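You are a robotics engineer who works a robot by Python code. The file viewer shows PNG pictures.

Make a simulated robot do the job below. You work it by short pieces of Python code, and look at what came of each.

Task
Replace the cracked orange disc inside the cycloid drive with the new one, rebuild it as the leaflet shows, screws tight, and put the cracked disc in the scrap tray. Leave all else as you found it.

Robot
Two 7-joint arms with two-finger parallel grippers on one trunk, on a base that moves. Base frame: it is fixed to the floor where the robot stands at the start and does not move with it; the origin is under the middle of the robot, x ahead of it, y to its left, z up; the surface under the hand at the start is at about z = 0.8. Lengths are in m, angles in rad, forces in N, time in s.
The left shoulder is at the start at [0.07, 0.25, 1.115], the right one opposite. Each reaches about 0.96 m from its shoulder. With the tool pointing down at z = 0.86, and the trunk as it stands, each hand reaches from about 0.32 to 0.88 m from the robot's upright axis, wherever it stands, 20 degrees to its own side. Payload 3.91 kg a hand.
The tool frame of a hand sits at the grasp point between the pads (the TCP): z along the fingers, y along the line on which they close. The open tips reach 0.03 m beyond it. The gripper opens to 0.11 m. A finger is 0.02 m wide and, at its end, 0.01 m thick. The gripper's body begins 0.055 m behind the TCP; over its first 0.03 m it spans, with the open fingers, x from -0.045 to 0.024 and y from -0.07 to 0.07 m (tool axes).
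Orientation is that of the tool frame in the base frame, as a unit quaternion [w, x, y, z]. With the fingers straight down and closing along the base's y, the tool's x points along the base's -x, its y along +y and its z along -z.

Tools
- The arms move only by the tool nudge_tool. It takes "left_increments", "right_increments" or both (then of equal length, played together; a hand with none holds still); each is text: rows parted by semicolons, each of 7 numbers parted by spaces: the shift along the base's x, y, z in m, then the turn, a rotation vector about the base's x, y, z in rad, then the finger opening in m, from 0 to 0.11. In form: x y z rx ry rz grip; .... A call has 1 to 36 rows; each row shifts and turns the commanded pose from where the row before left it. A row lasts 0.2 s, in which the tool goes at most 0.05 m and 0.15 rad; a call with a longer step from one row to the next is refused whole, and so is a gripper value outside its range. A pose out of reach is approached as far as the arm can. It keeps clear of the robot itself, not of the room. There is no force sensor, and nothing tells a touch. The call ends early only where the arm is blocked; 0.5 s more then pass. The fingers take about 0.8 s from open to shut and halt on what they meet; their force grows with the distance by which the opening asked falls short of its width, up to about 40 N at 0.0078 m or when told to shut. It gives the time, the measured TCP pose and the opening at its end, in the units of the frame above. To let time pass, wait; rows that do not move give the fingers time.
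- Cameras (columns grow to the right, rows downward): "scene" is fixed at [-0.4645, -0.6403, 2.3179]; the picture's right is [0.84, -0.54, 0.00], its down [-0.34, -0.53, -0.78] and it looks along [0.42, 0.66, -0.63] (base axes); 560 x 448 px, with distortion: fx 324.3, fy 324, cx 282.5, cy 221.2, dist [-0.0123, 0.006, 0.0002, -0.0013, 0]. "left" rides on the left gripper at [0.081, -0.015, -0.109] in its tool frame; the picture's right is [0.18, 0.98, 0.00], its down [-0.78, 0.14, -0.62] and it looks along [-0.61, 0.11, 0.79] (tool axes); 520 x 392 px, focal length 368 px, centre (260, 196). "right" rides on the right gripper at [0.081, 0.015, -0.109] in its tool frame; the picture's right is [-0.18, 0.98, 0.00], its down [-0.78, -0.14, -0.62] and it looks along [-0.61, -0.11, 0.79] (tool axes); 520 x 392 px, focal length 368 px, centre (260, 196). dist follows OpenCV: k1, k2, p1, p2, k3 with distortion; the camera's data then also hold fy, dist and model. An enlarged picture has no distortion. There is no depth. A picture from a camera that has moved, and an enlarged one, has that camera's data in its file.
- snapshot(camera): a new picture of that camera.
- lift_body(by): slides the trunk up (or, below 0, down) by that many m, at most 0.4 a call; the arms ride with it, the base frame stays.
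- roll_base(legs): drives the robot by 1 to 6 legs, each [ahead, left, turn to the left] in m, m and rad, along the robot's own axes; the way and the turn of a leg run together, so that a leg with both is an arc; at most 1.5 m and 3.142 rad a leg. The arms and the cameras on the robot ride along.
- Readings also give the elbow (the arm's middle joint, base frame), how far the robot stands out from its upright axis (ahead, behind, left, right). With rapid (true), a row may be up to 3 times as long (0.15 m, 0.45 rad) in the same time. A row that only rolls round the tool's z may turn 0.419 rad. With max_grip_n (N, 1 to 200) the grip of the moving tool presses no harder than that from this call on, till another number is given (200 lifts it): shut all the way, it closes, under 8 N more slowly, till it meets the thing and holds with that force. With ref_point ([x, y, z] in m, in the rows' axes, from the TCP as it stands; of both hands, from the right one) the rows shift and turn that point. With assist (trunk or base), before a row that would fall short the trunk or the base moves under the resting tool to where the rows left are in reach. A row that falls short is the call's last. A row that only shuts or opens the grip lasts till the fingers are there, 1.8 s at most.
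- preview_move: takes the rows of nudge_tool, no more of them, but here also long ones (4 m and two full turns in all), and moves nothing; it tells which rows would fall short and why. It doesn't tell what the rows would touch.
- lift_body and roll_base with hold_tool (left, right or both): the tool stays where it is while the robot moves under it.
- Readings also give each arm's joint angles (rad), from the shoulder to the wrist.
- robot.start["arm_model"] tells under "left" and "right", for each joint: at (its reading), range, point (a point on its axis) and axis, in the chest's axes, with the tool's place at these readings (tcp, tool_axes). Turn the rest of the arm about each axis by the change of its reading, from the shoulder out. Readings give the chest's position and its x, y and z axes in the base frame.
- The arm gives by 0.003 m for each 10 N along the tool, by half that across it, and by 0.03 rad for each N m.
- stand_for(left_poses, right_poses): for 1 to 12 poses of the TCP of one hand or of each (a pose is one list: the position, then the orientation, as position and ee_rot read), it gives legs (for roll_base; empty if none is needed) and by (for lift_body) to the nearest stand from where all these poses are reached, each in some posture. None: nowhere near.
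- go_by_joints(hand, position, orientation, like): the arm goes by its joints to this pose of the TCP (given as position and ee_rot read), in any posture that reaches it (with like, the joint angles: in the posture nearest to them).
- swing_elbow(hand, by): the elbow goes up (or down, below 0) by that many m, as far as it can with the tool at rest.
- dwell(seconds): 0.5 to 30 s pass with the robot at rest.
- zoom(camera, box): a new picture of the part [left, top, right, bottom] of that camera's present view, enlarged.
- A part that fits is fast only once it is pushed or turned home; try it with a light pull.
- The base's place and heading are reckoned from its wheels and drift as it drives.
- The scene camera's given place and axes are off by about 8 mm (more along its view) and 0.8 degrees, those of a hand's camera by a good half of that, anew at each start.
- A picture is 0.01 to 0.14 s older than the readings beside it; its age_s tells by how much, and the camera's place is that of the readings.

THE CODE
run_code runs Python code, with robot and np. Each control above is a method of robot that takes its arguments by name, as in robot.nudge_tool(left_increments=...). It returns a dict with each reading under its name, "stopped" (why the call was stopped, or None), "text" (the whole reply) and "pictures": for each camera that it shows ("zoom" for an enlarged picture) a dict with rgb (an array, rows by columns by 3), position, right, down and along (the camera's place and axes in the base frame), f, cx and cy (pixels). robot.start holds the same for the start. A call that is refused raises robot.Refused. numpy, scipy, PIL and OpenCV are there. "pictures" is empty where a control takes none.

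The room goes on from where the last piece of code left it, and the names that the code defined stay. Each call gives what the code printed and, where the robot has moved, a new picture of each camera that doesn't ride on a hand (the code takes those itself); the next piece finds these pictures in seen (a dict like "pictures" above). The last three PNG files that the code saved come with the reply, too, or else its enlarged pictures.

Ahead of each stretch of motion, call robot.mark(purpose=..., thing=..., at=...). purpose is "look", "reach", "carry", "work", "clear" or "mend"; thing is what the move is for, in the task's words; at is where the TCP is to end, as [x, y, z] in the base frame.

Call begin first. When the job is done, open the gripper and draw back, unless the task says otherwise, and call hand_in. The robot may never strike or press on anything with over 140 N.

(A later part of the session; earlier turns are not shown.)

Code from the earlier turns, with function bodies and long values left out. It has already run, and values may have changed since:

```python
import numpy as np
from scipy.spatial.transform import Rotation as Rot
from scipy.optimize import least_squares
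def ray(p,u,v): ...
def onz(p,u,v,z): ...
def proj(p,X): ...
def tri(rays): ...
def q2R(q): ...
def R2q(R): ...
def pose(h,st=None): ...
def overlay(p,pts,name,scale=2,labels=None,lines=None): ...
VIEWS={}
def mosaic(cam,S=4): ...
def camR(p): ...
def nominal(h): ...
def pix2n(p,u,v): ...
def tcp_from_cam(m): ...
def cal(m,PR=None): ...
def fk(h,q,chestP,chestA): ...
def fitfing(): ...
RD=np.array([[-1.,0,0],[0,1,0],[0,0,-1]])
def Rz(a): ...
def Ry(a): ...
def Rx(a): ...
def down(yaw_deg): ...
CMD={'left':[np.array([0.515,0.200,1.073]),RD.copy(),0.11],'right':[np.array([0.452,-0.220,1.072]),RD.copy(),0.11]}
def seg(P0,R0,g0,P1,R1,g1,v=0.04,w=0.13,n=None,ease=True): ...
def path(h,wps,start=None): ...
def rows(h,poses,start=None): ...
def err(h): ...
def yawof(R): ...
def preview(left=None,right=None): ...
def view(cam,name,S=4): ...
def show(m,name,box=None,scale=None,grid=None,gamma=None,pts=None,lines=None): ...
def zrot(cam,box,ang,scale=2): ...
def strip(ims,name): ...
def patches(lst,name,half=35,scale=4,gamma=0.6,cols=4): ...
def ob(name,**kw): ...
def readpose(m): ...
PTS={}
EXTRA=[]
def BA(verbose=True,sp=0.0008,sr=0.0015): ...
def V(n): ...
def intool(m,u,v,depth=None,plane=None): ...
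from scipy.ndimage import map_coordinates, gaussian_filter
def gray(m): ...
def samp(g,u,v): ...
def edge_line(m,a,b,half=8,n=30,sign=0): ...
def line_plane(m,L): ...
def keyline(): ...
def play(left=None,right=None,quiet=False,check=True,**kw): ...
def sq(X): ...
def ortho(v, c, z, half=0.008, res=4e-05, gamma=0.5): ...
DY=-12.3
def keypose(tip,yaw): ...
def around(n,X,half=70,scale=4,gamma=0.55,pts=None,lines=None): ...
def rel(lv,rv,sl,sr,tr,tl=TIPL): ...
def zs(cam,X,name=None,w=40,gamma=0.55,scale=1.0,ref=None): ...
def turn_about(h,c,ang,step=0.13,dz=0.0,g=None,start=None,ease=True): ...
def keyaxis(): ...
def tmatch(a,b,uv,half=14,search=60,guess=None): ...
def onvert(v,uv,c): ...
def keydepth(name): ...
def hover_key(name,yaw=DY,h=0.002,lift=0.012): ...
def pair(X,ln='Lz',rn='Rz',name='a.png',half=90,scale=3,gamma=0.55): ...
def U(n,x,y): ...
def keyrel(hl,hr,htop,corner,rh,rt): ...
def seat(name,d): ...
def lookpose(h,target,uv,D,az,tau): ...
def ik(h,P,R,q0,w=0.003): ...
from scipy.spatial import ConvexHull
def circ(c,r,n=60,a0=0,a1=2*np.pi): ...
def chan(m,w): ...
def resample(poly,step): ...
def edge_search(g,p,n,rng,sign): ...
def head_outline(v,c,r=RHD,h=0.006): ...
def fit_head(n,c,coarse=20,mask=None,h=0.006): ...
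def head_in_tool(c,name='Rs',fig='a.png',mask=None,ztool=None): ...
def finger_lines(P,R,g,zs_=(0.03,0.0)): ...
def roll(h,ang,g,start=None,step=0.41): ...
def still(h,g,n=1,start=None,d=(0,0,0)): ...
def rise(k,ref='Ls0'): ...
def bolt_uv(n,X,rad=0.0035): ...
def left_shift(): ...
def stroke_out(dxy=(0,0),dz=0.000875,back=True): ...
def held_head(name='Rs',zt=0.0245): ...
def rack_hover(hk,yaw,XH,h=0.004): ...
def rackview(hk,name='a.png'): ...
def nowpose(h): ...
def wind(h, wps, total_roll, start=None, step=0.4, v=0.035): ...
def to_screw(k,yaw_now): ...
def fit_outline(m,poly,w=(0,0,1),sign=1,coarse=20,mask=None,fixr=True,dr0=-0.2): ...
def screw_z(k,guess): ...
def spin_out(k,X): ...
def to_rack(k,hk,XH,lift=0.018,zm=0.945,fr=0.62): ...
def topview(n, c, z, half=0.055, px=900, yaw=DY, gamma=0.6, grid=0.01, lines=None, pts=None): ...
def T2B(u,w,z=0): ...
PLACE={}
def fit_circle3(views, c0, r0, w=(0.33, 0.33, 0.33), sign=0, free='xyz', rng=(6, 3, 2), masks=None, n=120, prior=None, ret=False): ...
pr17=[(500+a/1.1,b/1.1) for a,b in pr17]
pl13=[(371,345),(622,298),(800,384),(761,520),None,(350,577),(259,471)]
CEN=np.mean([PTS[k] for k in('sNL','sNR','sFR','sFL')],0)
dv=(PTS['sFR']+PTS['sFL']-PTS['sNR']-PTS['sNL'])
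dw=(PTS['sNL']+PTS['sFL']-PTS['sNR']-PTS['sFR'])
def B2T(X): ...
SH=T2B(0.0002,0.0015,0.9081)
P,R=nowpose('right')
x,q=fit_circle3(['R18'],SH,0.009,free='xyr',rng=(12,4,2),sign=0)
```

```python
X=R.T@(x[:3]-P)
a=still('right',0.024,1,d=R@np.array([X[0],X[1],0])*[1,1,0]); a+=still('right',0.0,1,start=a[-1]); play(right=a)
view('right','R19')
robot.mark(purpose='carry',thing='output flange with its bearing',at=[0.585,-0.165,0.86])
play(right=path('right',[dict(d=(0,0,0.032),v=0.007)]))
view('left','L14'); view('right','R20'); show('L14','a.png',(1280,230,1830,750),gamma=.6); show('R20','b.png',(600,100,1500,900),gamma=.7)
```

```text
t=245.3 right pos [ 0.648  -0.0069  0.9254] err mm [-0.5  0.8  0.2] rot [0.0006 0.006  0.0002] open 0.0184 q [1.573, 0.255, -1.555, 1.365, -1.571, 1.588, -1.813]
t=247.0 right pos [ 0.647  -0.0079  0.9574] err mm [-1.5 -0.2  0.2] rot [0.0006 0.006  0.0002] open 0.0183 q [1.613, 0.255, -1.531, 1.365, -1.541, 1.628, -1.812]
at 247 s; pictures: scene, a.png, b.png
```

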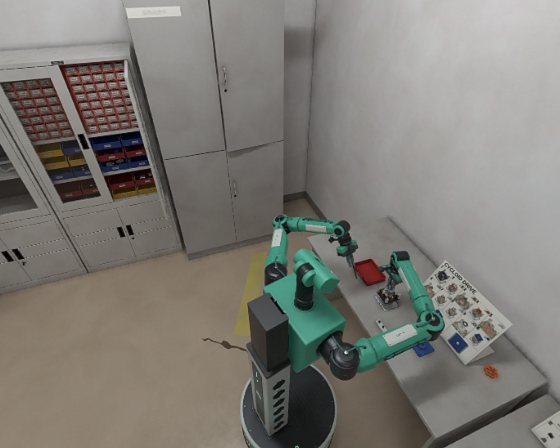

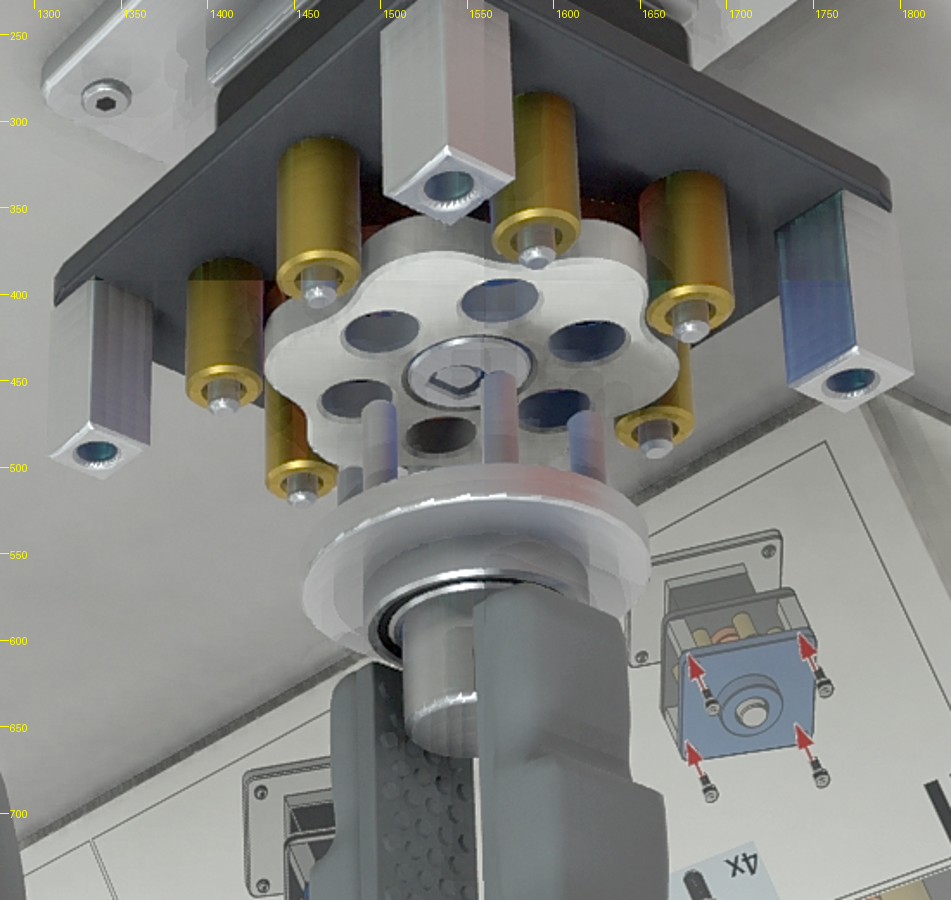

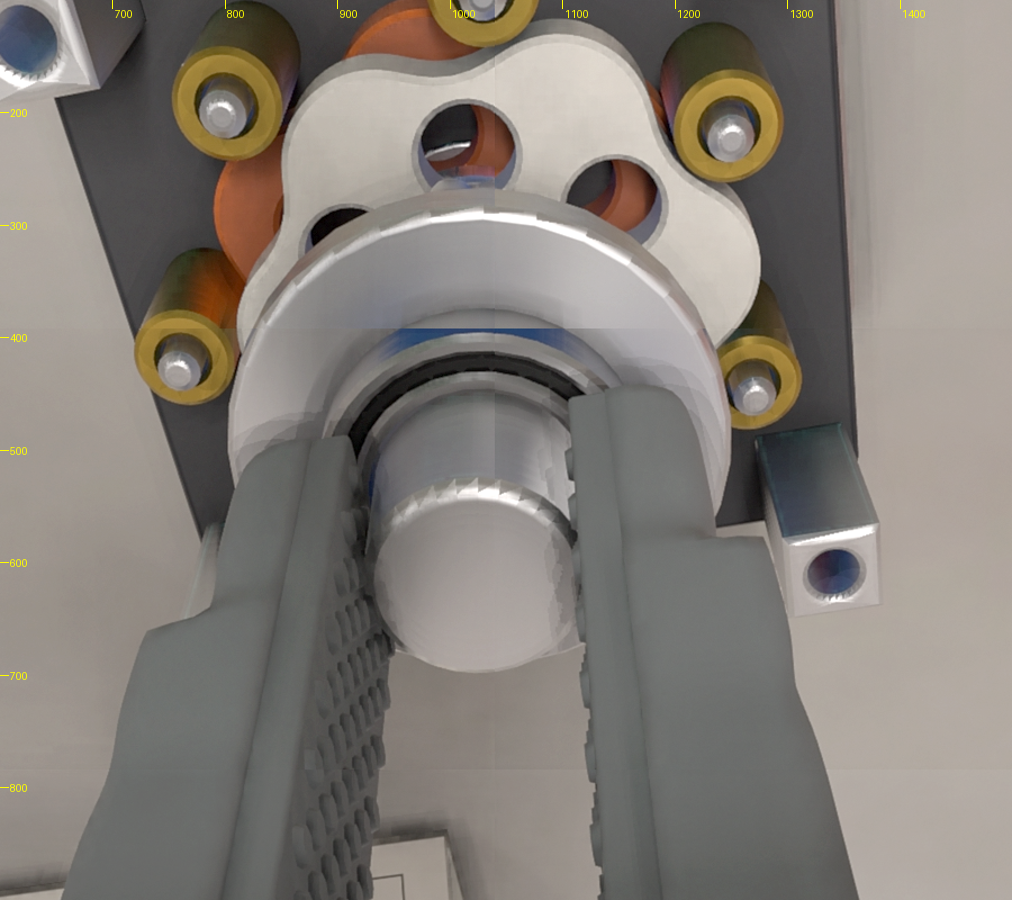

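```python
def pin_model(k): a=np.radians(-90+k*360/7); return T2B(0.035*np.cos(a),0.035*np.sin(a),0.8817)
PINS=[pin_model(k) for k in range(7)]
def pin_outline(v,c):
    uv=proj(v,np.vstack([circ(c,0.0014),circ(c-[0,0,0.001],0.0024),circ(c-[0,0,0.004],0.0024)])); return uv[ConvexHull(uv).vertices]
def register(n,use=range(7),posts=(),coarse=14,verbose=True,fig=None,zprior=0.0008):
    # correct the pose of view n so that the drive's pins fall on their model
    m=VIEWS[n]; m.pop('PR',None); v=V(n); obs=[]; Ls=[]
    H,W=m['rgb'].shape[:2]
    for k in use:
        c=PINS[k]; o=pin_outline(v,c)
        if o[:,0].min()<6 or o[:,1].min()<6 or o[:,0].max()>W-6 or o[:,1].max()>H-6: continue
        up=proj(v,c)-proj(v,c-[0,0,0.004]); up/=np.linalg.norm(up)
        s,dr,q,p=fit_outline(m,o,w=(-0.5,-0.5,1),sign=-1,coarse=coarse,mask=lambda p,nn:nn@up>-0.4,dr0=0)
        obs.append((c,proj(v,c)+s,q,k)); Ls.append(p)
    for X,uv in posts: obs.append((X,np.array(uv),0,-1))
    P0,R0=readpose(m)
    def res(x):
        w=cal(m,(P0+x[:3],Rot.from_rotvec(x[3:]).as_matrix()@R0))
        return np.r_[np.concatenate([(proj(w,c)-uv)/0.5 for c,uv,q,k in obs]),x[:3]/np.array([0.001,0.001,zprior]),x[3:]/0.0015]
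    s=least_squares(res,np.zeros(6),loss='soft_l1',f_scale=1.5,x_scale=0.001)
    m['PR']=(P0+s.x[:3],Rot.from_rotvec(s.x[3:]).as_matrix()@R0)
    if verbose: print(n,'corr',np.round(s.x*1000,2),'res px',[(k,*np.round(r*0.5,1).tolist()) for (c,uv,q,k),r in zip(obs,s.fun[:2*len(obs)].reshape(-1,2))])
    if fig:
        uv=proj(V(n),np.array(PINS)); show(n,fig,(uv[:,0].min()-60,max(0,uv[:,1].min()-60),uv[:,0].max()+60,uv[:,1].max()+60),gamma=.7,lines=Ls)
    return m['PR']
register('R17',fig='a.png'); register('L13',use=(0,1,3,4,5,6)); register('L14',use=(0,1,3,4,5,6)); Pf,Rf=register('R20',use=(0,3,4,6)); print(B2T(Pf)*1000)
x,q=fit_circle3(['R20'],Pf+Rf@[0,0,0.0172],0.009,free='xy',rng=(10,4,2)); FLX=Rf.T@(x[:3]-Pf); print('shaft top in tool',FLX,q)
for ang,uv in((180,(380,402)),(120,(499,372)),(60,(585,412))):
    c=x[:3]+Rz(np.radians(DY+ang))@[0.0175,0,0]; X=onvert(V('L14'),(1280+uv[0]/1.73,230+uv[1]/1.73),c); print(ang,B2T(X)*1000,B2T(c)*1000,Pf[2]-X[2])
```

```text
R17 corr [-0.39  0.43 -0.41 -0.49  0.83 -1.03] res px [(0, 0.4, 0.5), (1, 0.2, 0.2), (2, -0.7, -0.3), (3, -1.3, -0.2), (4, 0.8, -0.2), (5, 3.4, 0.2), (6, -4.1, -0.2)]
L13 corr [ 0.07 -0.06 -0.01 -3.37  0.78  2.44] res px [(0, -0.7, -0.2), (1, 8.5, 8.5), (3, -0.8, -3.6), (4, -0.4, -3.4), (5, 0.5, 0.5), (6, 0.3, 1.4)]
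L14 corr [-0.35  1.38 -0.28 -5.54  0.48  0.6 ] res px [(0, 0.5, 1.6), (1, -8.5, 1.3), (3, -0.2, -1.8), (4, 0.2, -1.1), (5, -0.2, -0.5), (6, 0.7, 0.8)]
R20 corr [ 0.13  0.35 -1.82 -0.88  0.41 -0.06] res px [(0, -1.6, -0.1), (3, -2.2, -0.1), (4, 0.9, -1.0), (6, 1.9, 2.1)]
[  0.555    1.6759 955.78  ]
shaft top in tool [-0.0003 -0.      0.0172] 0.3707579277723638
180 [-16.8982   1.4767 889.3359] [-16.7381   1.626  938.5804] 0.06644412622531559
120 [ -8.068   16.699  889.1395] [ -7.9881  16.7814 938.5804] 0.06664054977535505
60 [  9.2737  16.5184 889.2271] [  9.5119  16.7814 938.5804] 0.06655289092963801
at 247 s; pictures: a.png
```

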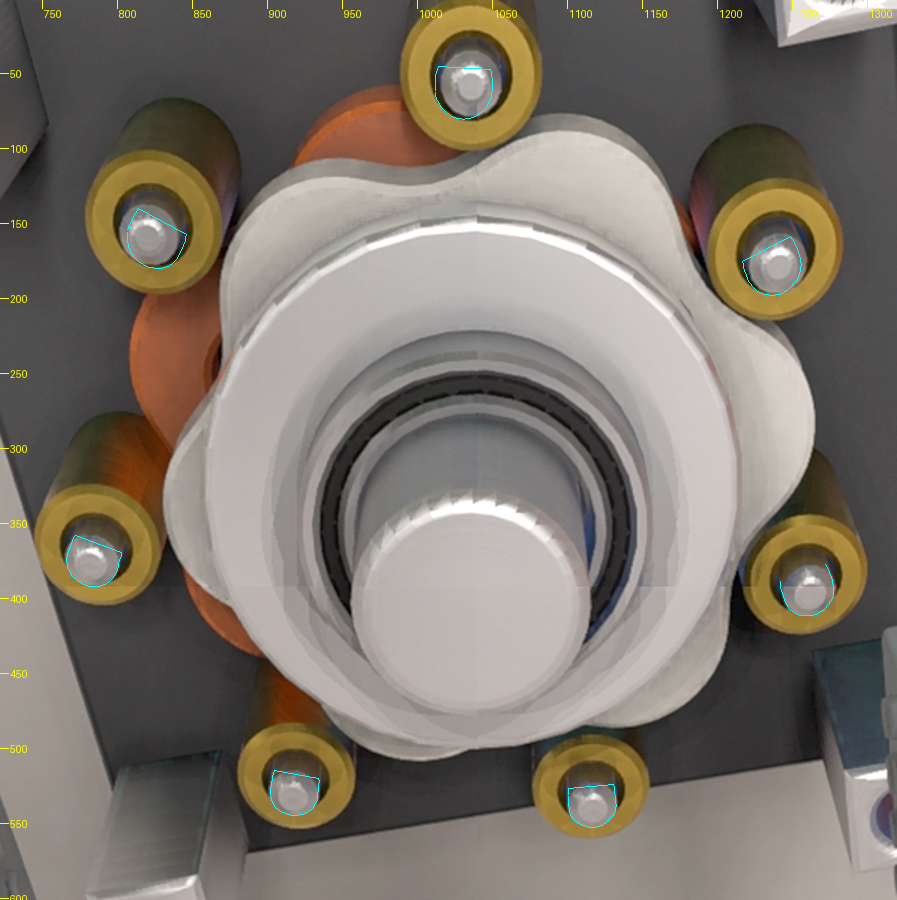

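```python
pf=np.array([0.590,-0.175,0.8635])
play(right=path('right',[dict(d=(0,-0.003,0.012),n=1),dict(p=(0.612,-0.11,0.968),ease=False,v=0.035),dict(p=pf+[0,0.005,0.04],ease=False,v=0.035),dict(p=pf+[0,0,0.008],n=2,ease=False),dict(p=pf,n=2,ease=False)]))
view('right','R21')
robot.mark(purpose='clear',thing='output flange',at=list(pf+[0,0,0.03]))
play(right=still('right',0.03,1)); PLACE['flange']=[np.array(c) for c in CMD['right']]
view('right','R22')
for nm in('R21','R22'):
    P,R=readpose(VIEWS[nm]); x,q=fit_circle3([nm],P+R@FLX,0.009,free='xy',rng=(10,4,2)); print(nm,P,R.T@(x[:3]-P)*1000,q)
robot.mark(purpose='reach',thing='white disc',at=[CEN[0],CEN[1],0.90])
play(right=path('right',[dict(d=(0,0.002,0.035),n=1),dict(p=(0.608,-0.12,0.945),g=0.06,ease=False),dict(p=np.r_[CEN[:2],0.965],g=0.085),dict(n=1)]))
view('right','R23'); view('left','L15'); show('R23','a.png',(550,0,1450,750),gamma=.7)
strip([show('R21',None,(700,200,1400,800),gamma=.7,scale=.7),show('R22',None,(700,200,1400,800),gamma=.7,scale=.7)],'b.png')
```

```text
t=249.6 right pos [ 0.5901 -0.1751  0.8661] err mm [ 0.1 -0.1  2.6] rot [0.0004 0.004  0.0002] open 0.0183 q [1.471, 0.688, -1.574, 1.749, -1.66, 1.518, -1.862]
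t=250.2 right pos [ 0.5906 -0.1748  0.8626] err mm [ 0.6  0.2 -0.9] rot [0.0004 0.004  0.0002] open 0.0296 q [1.466, 0.686, -1.576, 1.749, -1.663, 1.515, -1.861]
R21 [ 0.5903 -0.1764  0.8659] [-0.6919  0.0156 17.1965] 0.9772107067689718
R22 [ 0.5903 -0.175   0.8629] [-1.6455 -0.89   17.1928] 0.4322495264867704
t=252.1 right pos [ 0.6459 -0.0099  0.9647] err mm [-1.2 -0.2 -0.3] rot [-0.0035  0.0044 -0.0018] open 0.0854 q [1.623, 0.258, -1.529, 1.37, -1.532, 1.639, -1.81]
at 252 s; pictures: scene, a.png, b.png
```

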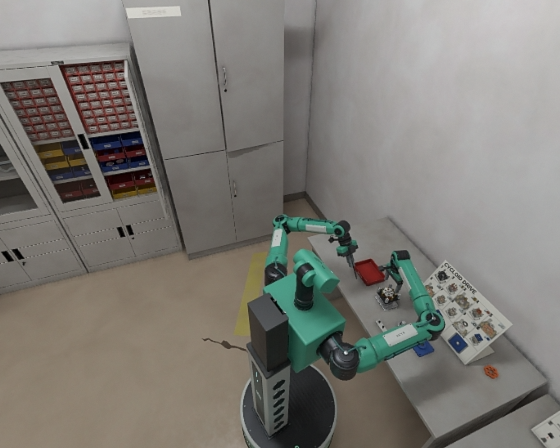

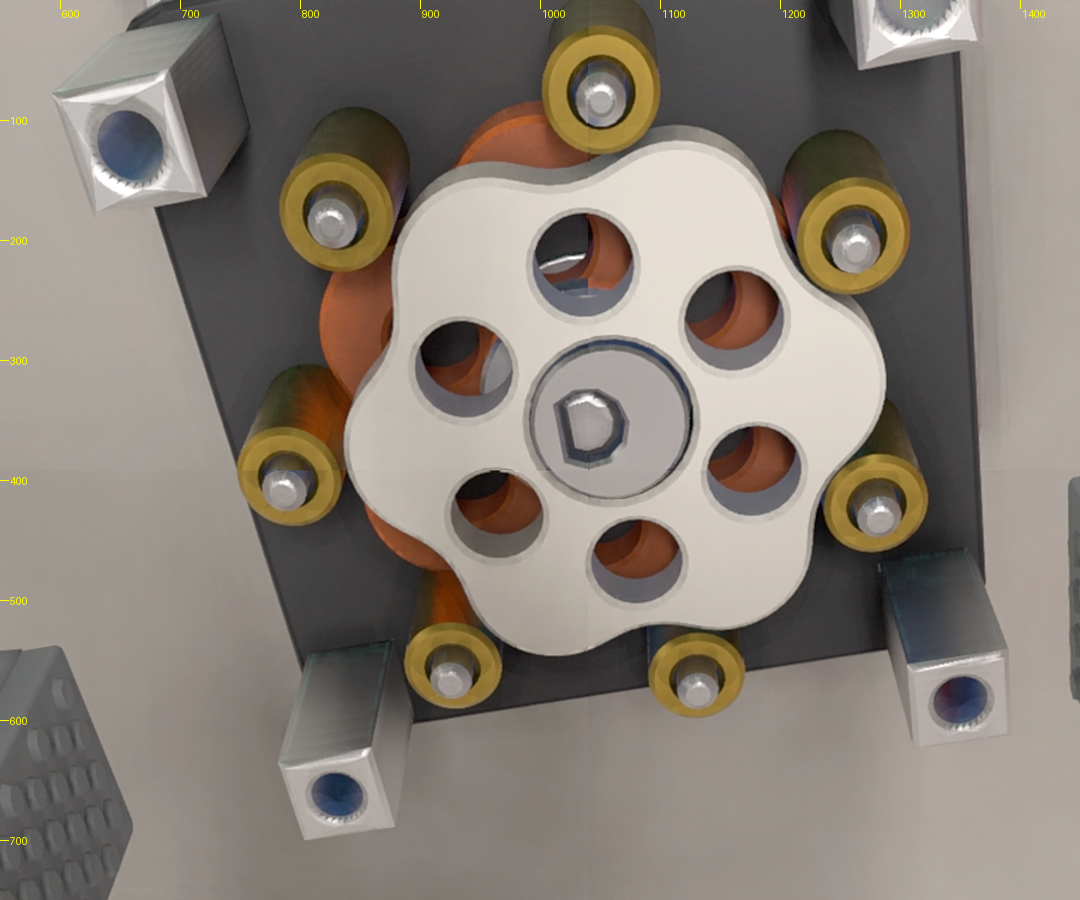

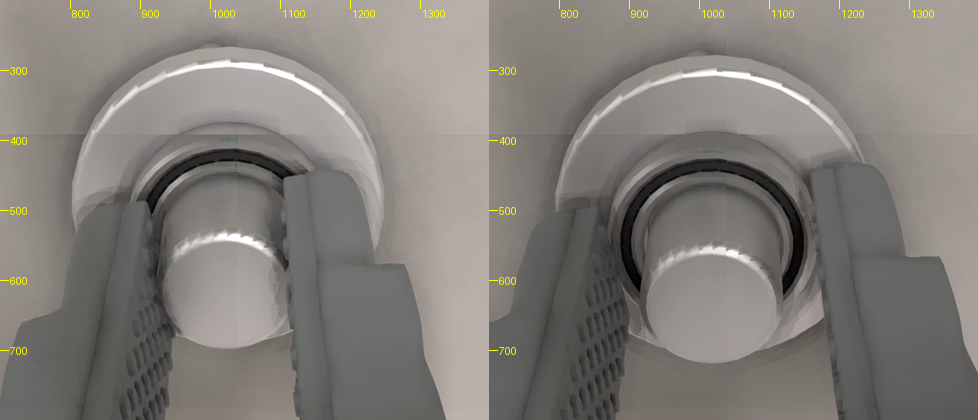

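```python
def pin_outline(v,c):
    uv=proj(v,np.vstack([circ(c,0.0012),circ(c-[0,0,0.0008],0.002),circ(c-[0,0,0.004],0.002)])); return uv[ConvexHull(uv).vertices]
def register(n,use=range(7),posts=(),coarse=14,verbose=True,fig=None,zprior=0.0008,w=(0,0,1)):
    m=VIEWS[n]; m.pop('PR',None); Ls=[]; H,W=m['rgb'].shape[:2]; P0,R0=readpose(m)
    for it,cs in enumerate((coarse,3)):
        v=V(n); obs=[]; Ls=[]
        for k in use:
            c=PINS[k]; o=pin_outline(v,c)
            if o[:,0].min()<6 or o[:,1].min()<6 or o[:,0].max()>W-6 or o[:,1].max()>H-6: continue
            up=proj(v,c)-proj(v,c-[0,0,0.004]); up/=np.linalg.norm(up)
            s,dr,q,p=fit_outline(m,o,w=w,sign=-1,coarse=cs,mask=lambda p,nn:nn@up>-0.3,dr0=0)
            obs.append((c,proj(v,c)+s,q,k)); Ls.append(p)
        for X,uv in posts: obs.append((X,np.array(uv),0,-1))
        def res(x):
            w_=cal(m,(P0+x[:3],Rot.from_rotvec(x[3:]).as_matrix()@R0))
            return np.r_[np.concatenate([(proj(w_,c)-uv)/0.5 for c,uv,q,k in obs]),x[:3]/np.array([0.001,0.001,zprior]),x[3:]/0.0015]
        s=least_squares(res,np.zeros(6),loss='soft_l1',f_scale=1.5,x_scale=0.001)
        s=least_squares(res,s.x,loss='cauchy',f_scale=2,x_scale=0.001)
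        m['PR']=(P0+s.x[:3],Rot.from_rotvec(s.x[3:]).as_matrix()@R0)
    if verbose: print(n,'corr',np.round(s.x*1000,2),'res px',[(k,*np.round(r*0.5,1).tolist()) for (c,uv,q,k),r in zip(obs,s.fun[:2*len(obs)].reshape(-1,2))])
    if fig:
        uv=proj(V(n),np.array(PINS)); show(n,fig,(uv[:,0].min()-60,max(0,uv[:,1].min()-60),uv[:,0].max()+60,uv[:,1].max()+60),gamma=.7,lines=Ls)
    return m['PR']
def reg_left(n,fig=None):
    VIEWS[n].pop('PR',None)
    ps=[(PTS[k],bolt_uv(n,PTS[k])) for k in('boltNR','boltNL')]
    return register(n,use=(0,3,4,5,6),posts=ps,coarse=5,fig=fig)
register('R17'); register('R23'); reg_left('L15',fig='b.png')
for ang in range(0,360,60):
    c=T2B(0.0175*np.cos(np.radians(ang)),0.003+0.0175*np.sin(np.radians(ang)),0.873)
    uvr={180:(585,263),120:(735,320),60:(755,470),0:(637,561),300:(499,515),240:(465,369)}[ang]
    c=onz(V('R23'),550+uvr[0]/1.2,uvr[1]/1.2,0.8735)
    x,q=fit_circle3(['R23','L15'],c,0.0058,free='xyzr',rng=(4,3,2),sign=1); print(ang,B2T(x)*1000,x[3]*1000,q)
```

```text
R17 corr [-0.62  0.09 -0.85 -0.01  0.   -0.31] res px [(0, 0.6, -0.1), (1, -0.9, 0.6), (2, -0.4, -0.2), (3, 3.9, -0.2), (4, 3.8, 0.1), (5, -1.3, -0.0), (6, 0.4, -0.0)]
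R23 corr [-0.06 -0.32 -1.63  0.02 -1.14 -0.64] res px [(0, 1.5, -0.3), (1, -0.0, 0.5), (2, -0.2, 0.2), (3, -1.6, 2.5), (4, 5.0, -0.5), (5, -1.0, -0.1), (6, 0.7, -0.1)]
L15 corr [1.09 0.87 3.42 0.02 4.41 2.5 ] res px [(0, 0.5, 0.3), (3, -4.9, -3.7), (4, -4.1, 2.0), (5, 0.8, -0.0), (6, 0.4, 0.5), (-1, -0.4, -1.5), (-1, -0.6, -0.4)]
0 [ 18.3121   2.5048 874.5289] 5.500485078655305 0.1472216351765077
60 [ 10.171   17.887  872.8782] 5.545741780783733 0.18461136293768113
120 [ -8.1765  17.8677 874.2604] 5.511922379007195 0.12622563114411947
180 [-16.672    2.4134 872.8884] 5.54943973784368 0.10256487088461311
240 [ -8.0088 -12.9425 873.6859] 5.524824838172469 0.1051322366458258
300 [  9.4547 -12.8474 874.4817] 5.4986174667665395 0.12417342671902151
at 252 s; pictures: b.png
```

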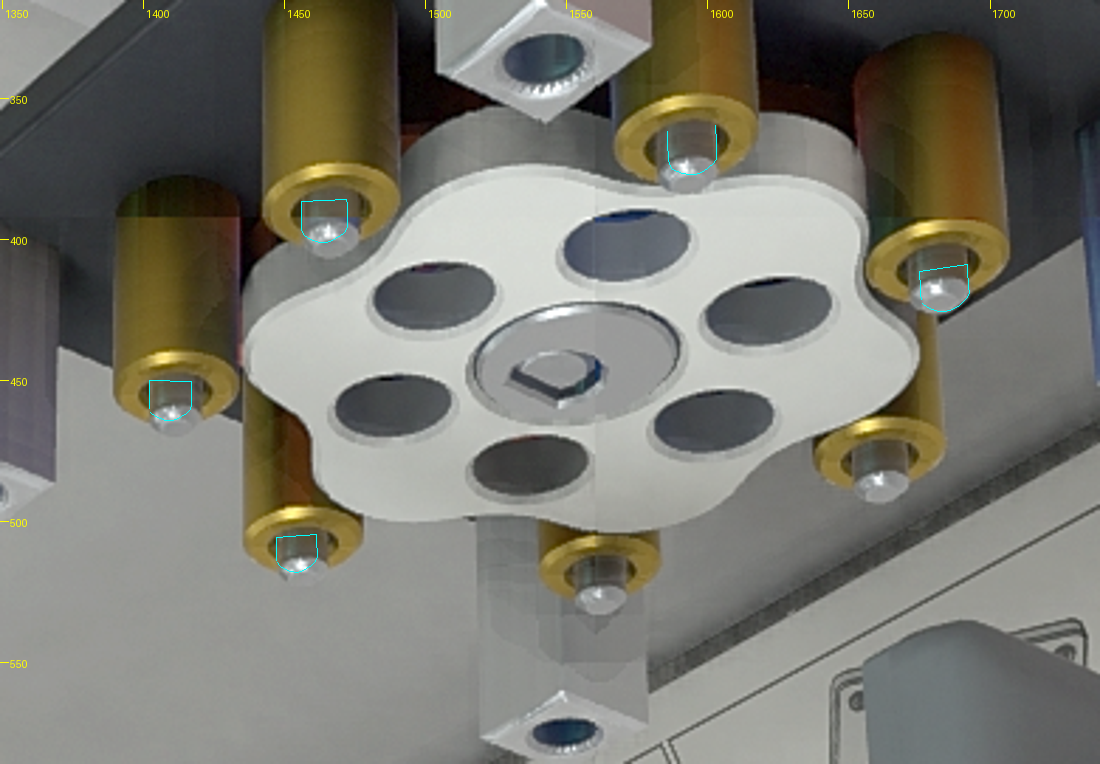

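```python
for n in('R17','R23','L15','L13','L14','R20'): VIEWS[n].pop('PR',None)
r23=[(601,101),(856,250),(879,519),(697,693),(451,681),(284,492),(333,225)]
l15=[(330,243),(689,180),(941,298),(882,489),(600,601),(299,572),(174,423)]
for i in range(7): ob('pin%d'%i,R23=(550+r23[i][0]/1.2,r23[i][1]/1.2),L15=(1350+(l15[i][0]-2.5)/2.82,350+(l15[i][1]-99)/2.82))
ob('pin4',R17=pr17[4])
ob('boltNR',L15=tuple(bolt_uv('L15',PTS['boltNR']))); ob('boltNL',L15=tuple(bolt_uv('L15',PTS['boltNL'])))
def hept(X):
    c=np.mean([X[k] for k in('sNL','sNR','sFR','sFL')],0); Q=np.array([X['pin%d'%i] for i in range(7)])
    zc=(Q[:,0]-c[0]+1j*(Q[:,1]-c[1]))*np.exp(1j*2*np.pi/7*np.arange(7)); e=zc-zc.mean()
    return np.r_[e.real,e.imag,Q[4,2]-Q[0,2]]/0.00008
EXTRA.append(hept)
BA(False)
CEN=np.mean([PTS[k] for k in('sNL','sNR','sFR','sFL')],0); print(CEN)
for i in range(7): t=B2T(PTS['pin%d'%i]); print(i,t*1000,'r %.2f ang %.1f'%(np.hypot(*t[:2])*1000,np.degrees(np.arctan2(t[1],t[0]))))
PINS=[PTS['pin%d'%i] for i in(5,4,3,2,1,0,6)]
for n in('R23','L15'): print(n,(VIEWS[n]['PR'][0]-readpose(VIEWS[n])[0])*1000)
YW=(0.5,0.5,-1)
ROL=[]
for k in range(7):
    c=PINS[k]-[0,0,0.0038]
    x,q=fit_circle3(['R23','L15'],c,0.0033,w=YW,free='xyzr',rng=(6,3,2),sign=1); 
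    x2,q2=fit_circle3(['R23'],np.r_[x[:2],0.8777],0.006,w=YW,free='xyr',rng=(4,2),sign=-1)
    print(k,B2T(x)*1000,x[3]*1000,round(q,2),'|',B2T(x2)*1000,x2[3]*1000,round(q2,2)); ROL.append(x)
WH=[]
for ang in range(0,360,60):
    uvr={180:(585,263),120:(735,320),60:(755,470),0:(637,561),300:(499,515),240:(465,369)}[ang]
    c=onz(V('R23'),550+uvr[0]/1.2,uvr[1]/1.2,0.8735)
    x,q=fit_circle3(['R23','L15'],c,0.0058,free='xyzr',rng=(4,3,2),sign=1); print(ang,B2T(x)*1000,x[3]*1000,q); WH.append(x)
WH=np.array(WH); print(B2T(WH.mean(0))*1000)
topview('R23',CEN,WH[:,2].mean()+0.0004,half=0.045,px=1000,grid=0.005,gamma=.8).save('a.png')
```

```text
cost 60.40147077931884 dof 163
[ 0.6471 -0.0097  0.8993]
0 [-34.2092   7.8913 881.6908] r 35.11 ang 167.0
1 [-15.1664  31.6225 881.6886] r 35.07 ang 115.6
2 [ 15.3132  31.5804 881.7044] r 35.10 ang 64.1
3 [ 34.2708   7.7193 881.7223] r 35.13 ang 12.7
4 [ 27.3353 -21.9316 881.6601] r 35.05 ang -38.7
5 [ -0.0999 -35.1013 881.6498] r 35.10 ang -90.2
6 [-27.4713 -21.7982 881.6812] r 35.07 ang -141.6
R23 [ 0.1411 -0.0374 -0.1875]
L15 [0.5958 0.041  0.5064]
0 [  0.0217 -35.1727 878.1722] 3.4987024541628187 0.26 | [ -0.131  -35.0421 877.7   ] 6.023589479209058 0.13
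1 [ 27.4897 -21.9496 878.2262] 3.4726961671738232 0.18 | [ 27.3376 -21.8953 877.7   ] 6.043169484367405 0.12
2 [ 34.243    7.7926 878.365 ] 3.4794805425452395 0.16 | [ 34.0976   7.7993 877.7   ] 5.976317349957213 0.17
3 [ 15.2457  31.699  878.465 ] 3.4867872056020914 0.23 | [ 15.2684  31.7083 877.7   ] 6.040677827652272 0.16
4 [-15.3659  31.8381 878.4527] 3.4971040144120105 0.12 | [-15.3678  31.8326 877.7   ] 6.024674005212103 0.08
5 [-34.2965   7.8972 878.3959] 3.490960766953325 0.15 | [-34.288    7.8769 877.7   ] 6.024123051313515 0.09
6 [-27.4983 -21.8788 878.2392] 3.495040688611871 0.17 | [-27.54   -21.8412 877.7   ] 6.030683821334332 0.07
0 [ 18.9263   2.7744 874.852 ] 5.531211202133497 0.19554388155797975
60 [ 10.9746  18.2451 872.6233] 5.593849104796401 0.2009464683344691
120 [ -7.0289  18.2379 872.5367] 5.597242320419456 0.12220362183999203
180 [-16.9279   2.8091 875.5389] 5.516131383945279 0.12338111751938655
240 [ -8.4052 -12.4125 876.6129] 5.479958833368786 0.21740017779055404
300 [  9.3091 -12.4338 876.4951] 5.47927400314478 0.1363541791842951
[  1.1413   2.87   874.7765]
at 252 s; pictures: a.png
```

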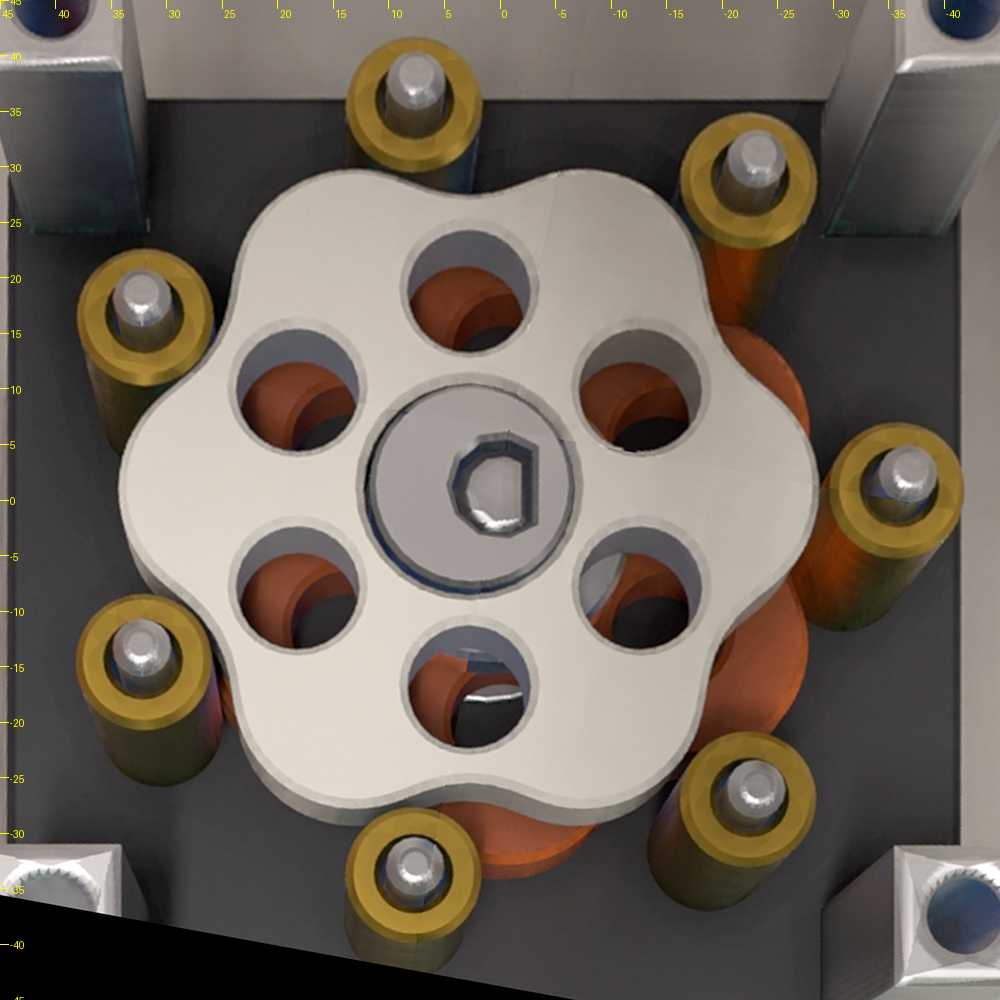

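```python
WH=[]
for ang in range(0,360,60):
    c=T2B(0.0175*np.cos(np.radians(ang)),0.003+0.0175*np.sin(np.radians(ang)),0.8773)
    x,q=fit_circle3(['R23','L15'],c,0.0055,free='xyzr',rng=(2,2,2),sign=1); print(ang,B2T(x)*1000,x[3]*1000,q); WH.append(x)
WH=np.array(WH); WC=WH.mean(0)[:3]; print(B2T(WC)*1000)
def cyc(c,z,phase=90,R=0.0351,e=0.003,rr=0.006,N=7,n=360,yaw=DY):
    t=np.linspace(0,2*np.pi,n,endpoint=False)
    zc=R*np.exp(1j*t)+e*np.exp(1j*N*t); dz=1j*R*np.exp(1j*t)+1j*N*e*np.exp(1j*N*t); zc=zc-rr*(-1j*dz/np.abs(dz))
    zc=zc*np.exp(1j*np.radians(phase+yaw)); return np.stack([c[0]+zc.real,c[1]+zc.imag,np.full(n,z)],1)
# radial profile of the white disc's far half, seen against the dark plate
v=V('R23'); g=chan(VIEWS['R23'],(0,0,1))
for ang in(90,75,60,45,30,15,0,-15,-30,-45,-60,-75):
    rr=np.arange(0.022,0.034,0.00002); X=WC+np.outer(rr,Rz(np.radians(DY+ang))[:,0]); uv=proj(v,X); pr=samp(g,uv[:,0],uv[:,1]); i=np.argmin(np.gradient(gaussian_filter(pr,3)))
    C=cyc(WC,WC[2]); a=np.degrees(np.arctan2(C[:,1]-WC[1],C[:,0]-WC[0]))-DY; j=np.argmin(np.abs((a-ang+180)%360-180)); print(ang,round(rr[i]*1000,2),round(np.linalg.norm(C[j]-WC)*1000,2))
OC=T2B(0,-0.003)
Ls=[cyc(WC,WC[2],rr=0.0069),cyc(WC,WC[2]-0.007,rr=0.0069)]
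show('L15','b.png',(1360,270,1740,540),gamma=.45,lines=[proj(V('L15'),L) for L in Ls]+[proj(V('L15'),circ(np.r_[PINS[k][:2],z],0.006)) for k in(4,5) for z in(0.8553,0.8783)])
topview('R23',CEN,0.8675,half=0.045,px=1000,grid=0.005,gamma=.7,lines=[cyc(OC,0.8675,phase=0,rr=0.0069),cyc(WC,WC[2]-0.007,rr=0.0069)]+[circ(T2B(0.0175*np.cos(a),-0.003+0.0175*np.sin(a),0.8675),0.0055) for a in np.radians(np.arange(0,360,60))]).save('a.png')
```

```text
0 [ 17.533    2.9562 877.7946] 5.437254844989235 0.14877576550865412
60 [  8.7668  18.1617 877.7788] 5.440188906027039 0.13838131075377125
120 [ -8.7866  18.1586 877.7622] 5.446840580441975 0.12376315828105061
180 [-17.5624   2.9537 877.7392] 5.4470207510433974 0.1184193140430364
240 [ -8.783  -12.2442 877.7543] 5.443893197440223 0.16217276383390397
300 [  8.7773 -12.2513 877.7528] 5.439119949702357 0.14526156166556747
[ -0.0091   2.9558 877.7636]
90 31.12 32.1
75 29.1 29.95
60 26.12 26.1
45 29.08 29.95
30 31.08 32.1
15 28.94 29.95
0 26.08 26.1
-15 29.06 29.95
-30 31.12 32.1
-45 29.04 29.95
-60 26.1 26.1
-75 29.02 29.95
at 252 s; pictures: b.png, a.png
```

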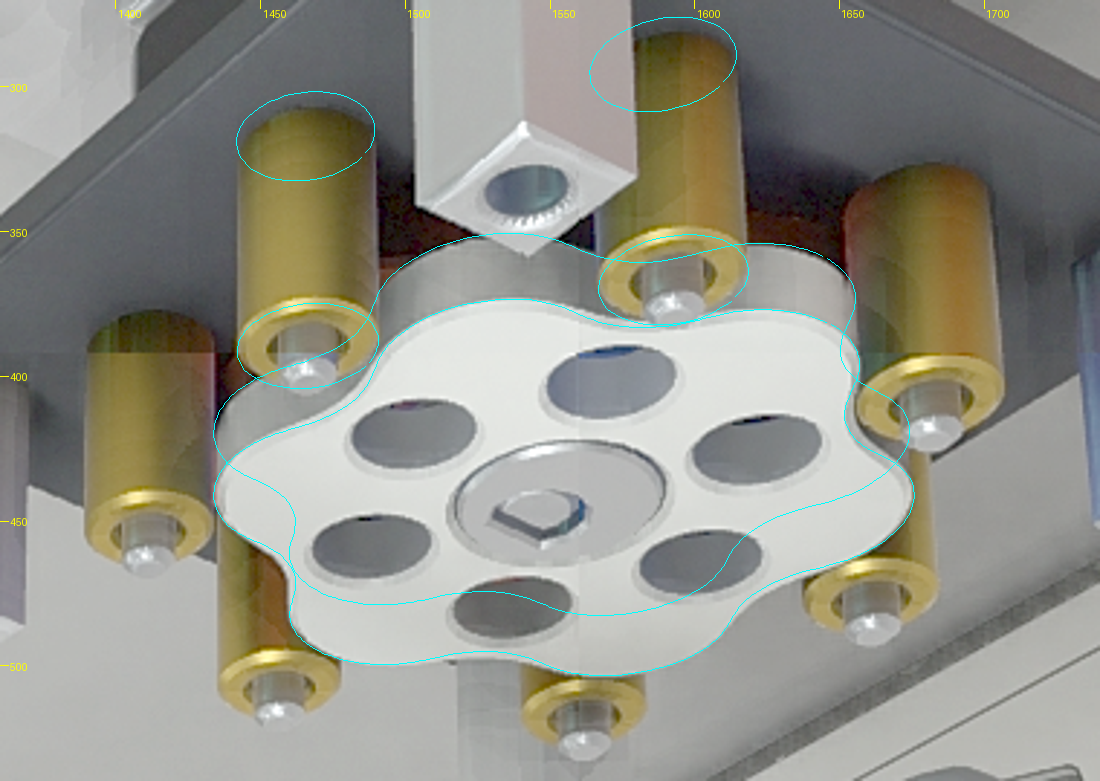

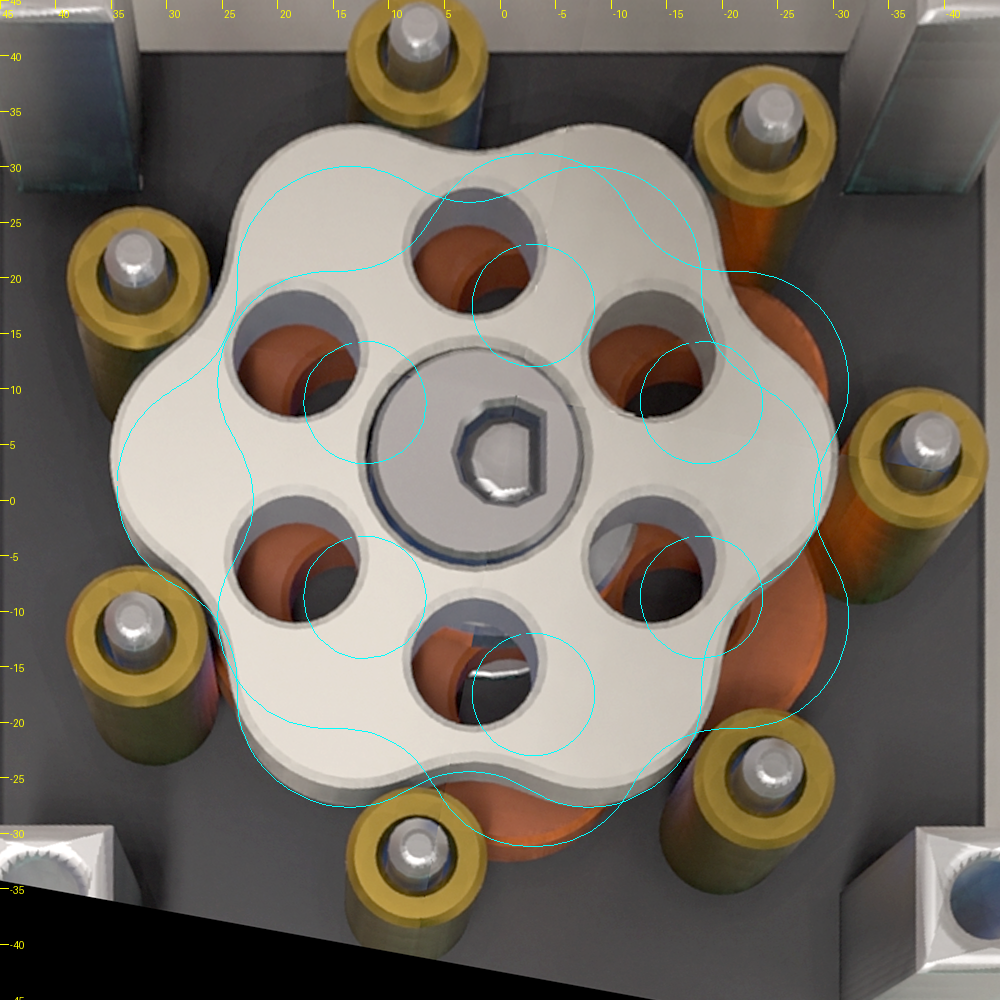

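```python
def cyc2(c,phase,n=1440,R=35.1,e=2.5,rr=6.4):
    t=np.linspace(0,2*np.pi,n,endpoint=False); zc=R*np.exp(1j*t)+e*np.exp(7j*t); dz=1j*R*np.exp(1j*t)+7j*e*np.exp(7j*t); zc=zc-rr*(-1j*dz/np.abs(dz))
    return zc*np.exp(1j*np.radians(phase))+complex(*c)
z=cyc2((0,0),0); print([round(float(np.abs(z[np.argmin(np.abs(np.angle(z)-np.radians(a)))])),2) for a in(0,15,30)])
RC=35.1*np.exp(1j*np.radians(-90+np.arange(7)*360/7))
def search(disc,half=10,T=12,top=8):
    out=[]
    for phi in np.arange(0,180,1.0):
        rot=np.exp(-1j*np.radians(phi)); D=disc*rot; Rr=RC*rot
        for t0 in np.arange(-25,25,0.25):
            k=np.abs(D.imag-t0)<=half; Dk=D[k]; res=[]
            for s in(1,-1):
                i=np.argmax(s*Dk.real); n0=s*Dk.real[i]
                dx=np.maximum(np.maximum(n0-s*Rr.real,s*Rr.real-(n0+T+2)),0); dy=np.maximum(np.abs(Rr.imag-t0)-half,0)
                res.append((np.hypot(dx,dy).min()-6,Dk.imag[i],n0))
            out.append((min(res[0][0],res[1][0]),phi,t0,res[0][0],res[1][0],res[0][1],res[1][1],res[0][2],res[1][2]))
    out=np.array(out); return out[np.argsort(-out[:,0])]
W2=cyc2((0,2.9),90,720); O2=cyc2((0,-2.3),0,720)
for nm,D in(('white',W2),('orange',O2)):
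    for half in (10,8,6,4):
        o=search(D,half); print(nm,half); 
        seen_=[]
        for row in o:
            if all(abs((row[1]-p+90)%180-90)>8 for p in seen_): seen_.append(row[1]); print('   ',np.round(row,2))
            if len(seen_)>=4: break
```

```text
[31.2, 29.17, 26.2]
white 10
    [ 0.94  0.   24.75  0.94  0.94 14.76 14.76 28.36 28.36]
    [  0.93 129.   -25.     0.93   1.45 -15.   -15.07  28.95  25.83]
    [ 0.68 51.   24.75  0.68  1.2  14.77 14.82 28.95 25.98]
    [  0.01  76.   -24.5    1.37   0.01 -14.51 -14.55  27.82  20.64]
white 8
    [ 2.94  0.   24.75  2.94  2.94 16.93 16.93 27.77 27.77]
    [  2.85 128.   -25.     3.53   2.85 -17.22 -17.02  28.79  24.34]
    [ 2.68 51.   24.75  2.68  2.98 16.95 16.79 28.69 24.45]
    [  1.   154.    -7.5    1.48   1.    -3.91  -1.3   32.42  29.88]
white 6
    [ 4.94  0.   24.75  4.94  4.94 18.75 18.75 26.87 26.87]
    [  3.16 126.   -24.5    5.87   3.16 -18.56 -18.55  28.5   22.94]
    [ 3.16 54.   24.5   5.87  3.16 18.56 18.55 28.5  22.94]
    [  2.89 154.    -7.5    3.48   2.89  -3.91  -1.59  32.42  29.87]
white 4
    [ 5.69  0.   23.5   5.69  5.69 19.71 19.71 26.21 26.21]
    [  4.89 154.    -7.25   5.23   4.89  -3.91  -3.3   32.42  29.68]
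    [ 4.89 26.    7.25  5.23  4.89  3.91  3.3  32.42 29.68]
    [  4.8  129.     7.25   5.32   4.8    5.46  10.89  32.12  24.45]
orange 10
    [  1.1   77.   -25.     1.27   1.1  -15.14 -15.07  23.8   27.99]
    [  1.02  26.   -25.     1.02   1.36 -15.21 -15.09  27.28  28.63]
    [  0.85 103.    24.75   1.02   0.85  14.84  14.84  24.17  28.  ]
    [  0.77 154.    24.75   0.77   1.11  14.94  14.83  27.39  28.66]
orange 8
    [  3.02  26.   -25.     3.02   3.36 -17.01 -17.21  26.31  28.06]
    [  2.77 154.    24.75   2.77   3.11  16.76  16.94  26.47  28.16]
    [  1.71 101.    24.75   1.71   4.05  16.78  16.99  21.91  28.01]
    [  1.71  79.   -24.75   1.71   4.05 -16.78 -16.99  21.91  28.01]
orange 6
    [  4.27  26.   -24.25   4.27   4.61 -18.35 -18.26  25.27  27.61]
    [  4.27 154.    24.25   4.27   4.61  18.35  18.26  25.27  27.61]
    [ 3.19  0.   -7.5   3.19  3.19 -2.3  -2.3  31.2  31.2 ]
    [  2.8  128.     7.5    2.8    3.61   1.56   4.31  28.79  32.82]
orange 4
    [ 5.06  0.   -7.25  5.06  5.06 -3.46 -3.46 31.14 31.14]
    [  4.77  26.   -22.75   4.77   5.11 -18.75 -18.77  24.88  27.33]
    [  4.77 154.    22.75   4.77   5.11  18.75  18.77  24.88  27.33]
    [ 4.73 77.    7.    4.73  4.9   3.09  5.49 24.11 32.56]
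at 252 s; pictures: none, as the robot has not moved
```

```python
PO=np.array([complex(a*39.05,b*39.05) for a in(-1,1) for b in(-1,1)])
sqs=np.linspace(-6.25,6.25,14); PSQ=np.concatenate([p+np.r_[sqs+6.25j,sqs-6.25j,1j*sqs+6.25,1j*sqs-6.25] for p in PO])
def grasp_eval(disc,phi,t0,half=10,T=10.5,travel=1.5,rr=None):
    rr=np.full(7,6.0) if rr is None else rr
    rot=np.exp(-1j*np.radians(phi)); D=disc*rot; Rr=RC*rot; Q=PSQ*rot; tn=np.roll(D,-1)-np.roll(D,1); nr=-1j*tn/np.abs(tn)
    k=np.nonzero(np.abs(D.imag-t0)<=half)[0]; res=[]
    if len(k)<5: return None
    for s in(1,-1):
        i=k[np.argmax(s*D.real[k])]; n0=s*D.real[i]
        def dist(Z): return np.hypot(np.maximum(np.maximum(n0-s*Z.real,s*Z.real-(n0+T+travel)),0),np.maximum(np.abs(Z.imag-t0)-half,0))
        res.append(((dist(Rr)-rr).min(),dist(Q).min() if dist(Q).min()>0 else -1,D[i],nr[i],n0))
    ln=res[0][2]-res[1][2]; ln/=abs(ln)
    a=[abs(np.degrees(np.angle(res[0][3]/ln))),abs(np.degrees(np.angle(-res[1][3]/ln)))]
    return [min(res[0][0],res[1][0],res[0][1],res[1][1]),phi,t0,res[0][0],res[1][0],res[0][1],res[1][1],res[0][2].imag,res[1][2].imag,res[0][4],res[1][4],max(a)]
def search(disc,maxang=25,**kw):
    out=[grasp_eval(disc,phi,t0,**kw) for phi in np.arange(0,180,1.0) for t0 in np.arange(-32,32,0.5)]
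    o=np.array([r for r in out if r and r[-1]<maxang]); o=o[np.argsort(-o[:,0])]; seen_=[]
    print('  clr phi t0 | rollers | posts | contact t | n0 | angle')
    for row in o:
        if all(abs((row[1]-p+90)%180-90)>6 or abs(abs(row[2])-t)>6 for p,t in seen_): seen_.append((row[1],abs(row[2]))); print('   ',np.round(row,1))
        if len(seen_)>=6: break
print('orange');search(O2)
print('orange 35');search(O2,maxang=35)
print('white');search(W2)
print('white half 6.5');search(W2,half=6.5)
```

```text
orange
  clr phi t0 | rollers | posts | contact t | n0 | angle
    [  1.   26.  -25.    1.    1.4  13.3   3.2 -15.2 -15.1  27.3  28.6  22.9]
    [  1.  154.   25.    1.    1.4  13.3   3.2  15.2  15.1  27.3  28.6  22.9]
    [-0.5  0.  28.  -0.5 -0.5  0.1  0.1 18.1 18.1 20.7 20.7 15.4]
    [-0.6  0.  -8.  -0.6 -0.6 14.8 14.8 -2.3 -2.3 31.2 31.2  0. ]
    [ -1.  128.    7.5  -1.   -0.3   4.8   3.2  -1.5   4.3  29.2  32.8   4.8]
    [-1.  52.  -7.5 -1.  -0.3  4.8  3.2  1.5 -4.3 29.2 32.8  4.8]
orange 35
  clr phi t0 | rollers | posts | contact t | n0 | angle
    [  3.   26.  -27.    3.    3.4  11.1   4.2 -17.  -17.2  26.3  28.1  33.7]
    [  3.  154.   27.    3.    3.4  11.1   4.2  17.   17.2  26.3  28.1  33.7]
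    [-0.5  0.  28.  -0.5 -0.5  0.1  0.1 18.1 18.1 20.7 20.7 15.4]
    [-0.6  0.  -8.  -0.6 -0.6 14.8 14.8 -2.3 -2.3 31.2 31.2  0. ]
    [ -1.  128.    7.5  -1.   -0.3   4.8   3.2  -1.5   4.3  29.2  32.8   4.8]
    [-1.  52.  -7.5 -1.  -0.3  4.8  3.2  1.5 -4.3 29.2 32.8  4.8]
white
  clr phi t0 | rollers | posts | contact t | n0 | angle
    [ -0.6  20.  -26.5  -0.1  -0.6   6.8  12.6 -16.7 -16.8  24.3  17.5  23.5]
    [ -0.6 160.   26.5  -0.1  -0.6   6.8  12.6  16.7  16.8  24.3  17.5  23.5]
    [ -0.7 128.  -23.5   0.   -0.7  18.1  10.8 -14.3 -13.7  29.2  26.5  24. ]
    [-0.7 52.  23.5  0.  -0.7 18.1 10.8 14.3 13.7 29.2 26.5 24. ]
    [ -1.  179.  -26.    2.8   1.6  -1.   -1.  -16.2 -16.1  28.2  27.9  18.4]
    [ -1.  154.   -7.5  -0.5  -0.9  -1.   12.2  -3.9  -1.3  32.4  29.9   2.9]
white half 6.5
  clr phi t0 | rollers | posts | contact t | n0 | angle
    [ 2.8  0.  23.5  3.2  3.2  2.8  2.8 17.2 17.2 27.7 27.7 22.5]
    [ 2.3  0.  -7.   2.3  2.3 19.3 19.3 -7.1 -7.1 28.5 28.5  0.4]
    [  2.   51.   -7.    2.6   2.1   2.   11.1  -5.5 -10.9  32.1  24.4   5.8]
    [  2.  129.    7.    2.6   2.1   2.   11.1   5.5  10.9  32.1  24.4   5.8]
    [ 1.8 25.   7.   1.9  2.3  1.8 15.6  4.5  0.8 32.3 29.9  2.9]
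    [  1.8 155.   -7.    1.9   2.3   1.8  15.6  -4.5  -0.8  32.3  29.9   2.9]
at 252 s; pictures: none, as the robot has not moved
```

```python
ROLC=[np.r_[x[:2],0.8783] for x in ROL]
def regroll(n,use=range(7),coarse=16,verbose=True,extra=(),fig=None,zprior=0.0008):
    m=VIEWS[n]; m.pop('PR',None); H,W=m['rgb'].shape[:2]; P0,R0=readpose(m)
    for it,cs in enumerate((coarse,3)):
        v=V(n); obs=[]; Ls=[]
        for k in use:
            c=ROLC[k]; o=proj(v,circ(c,0.00349))
            if o[:,0].min()<6 or o[:,1].min()<6 or o[:,0].max()>W-6 or o[:,1].max()>H-6: continue
            s,dr,q,p=fit_outline(m,o,w=YW,sign=1,coarse=cs,dr0=0)
            g=chan(m,YW); ring=proj(v,circ(c,0.0045,24))+s
            if np.mean(samp(g,ring[:,0],ring[:,1])>25)<0.55 or q>0.6: continue
            obs.append((c,proj(v,c)+s,q,k)); Ls.append(p)
        for X,uv in extra: obs.append((X,np.array(uv),0,-1))
        def res(x):
            w_=cal(m,(P0+x[:3],Rot.from_rotvec(x[3:]).as_matrix()@R0))
            return np.r_[np.concatenate([(proj(w_,c)-uv)/0.5 for c,uv,q,k in obs]),x[:3]/np.array([0.001,0.001,zprior]),x[3:]/0.0015]
        s=least_squares(res,np.zeros(6),loss='soft_l1',f_scale=1.5,x_scale=0.001)
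        m['PR']=(P0+s.x[:3],Rot.from_rotvec(s.x[3:]).as_matrix()@R0)
    if verbose: print(n,'corr',np.round(s.x*1000,2),'res px',[(k,*np.round(r*0.5,1).tolist()) for (c,uv,q,k),r in zip(obs,s.fun[:2*len(obs)].reshape(-1,2))])
    return m['PR']
keep=VIEWS['R23']['PR']; regroll('R23'); print((VIEWS['R23']['PR'][0]-keep[0])*1000); VIEWS['R23']['PR']=keep
RW=Rz(np.radians(DY-90))@Ry(np.radians(40))@RD; COR=np.array([-0.01,0,0.03])
APEX=T2B(0,-0.0086,0.8727); PW=APEX-RW@COR; print(PW,RW[:,2])
pw_place=np.array([0.465,-0.283,0.8025])-RW@COR
a=path('right',[dict(p=PW+[0,0,0.016],R=RW,g=0.067),dict(n=1)])
preview(right=a+path('right',[dict(p=PW,v=.1),dict(d=(0,0,0.04)),dict(p=pw_place+[0,0,0.08],v=.1),dict(p=pw_place,v=.1)],start=a[-1]))
for P,R,g in a[::3]: print(min((P+R@np.array([sx*.01,sy*(g/2+.01),.03]))[2] for sx in(-1,1) for sy in(-1,1)).round(4),end=' ')
```

```text
R23 corr [ 0.15  0.05 -0.2  -0.99  0.16  0.38] res px [(0, -0.1, 0.4), (1, -0.1, 0.3), (2, -0.2, -0.2), (3, -0.2, -0.3), (4, 0.0, -0.1), (5, 0.3, -0.1), (6, 0.2, 0.0)]
[ 0.0138  0.088  -0.0116]
[ 0.6428 -0.0295  0.9021] [ 0.1369  0.628  -0.766 ]
every row is in reach
0.9319 0.9156 0.9033 0.8948 0.8894
at 252 s; pictures: scene
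```

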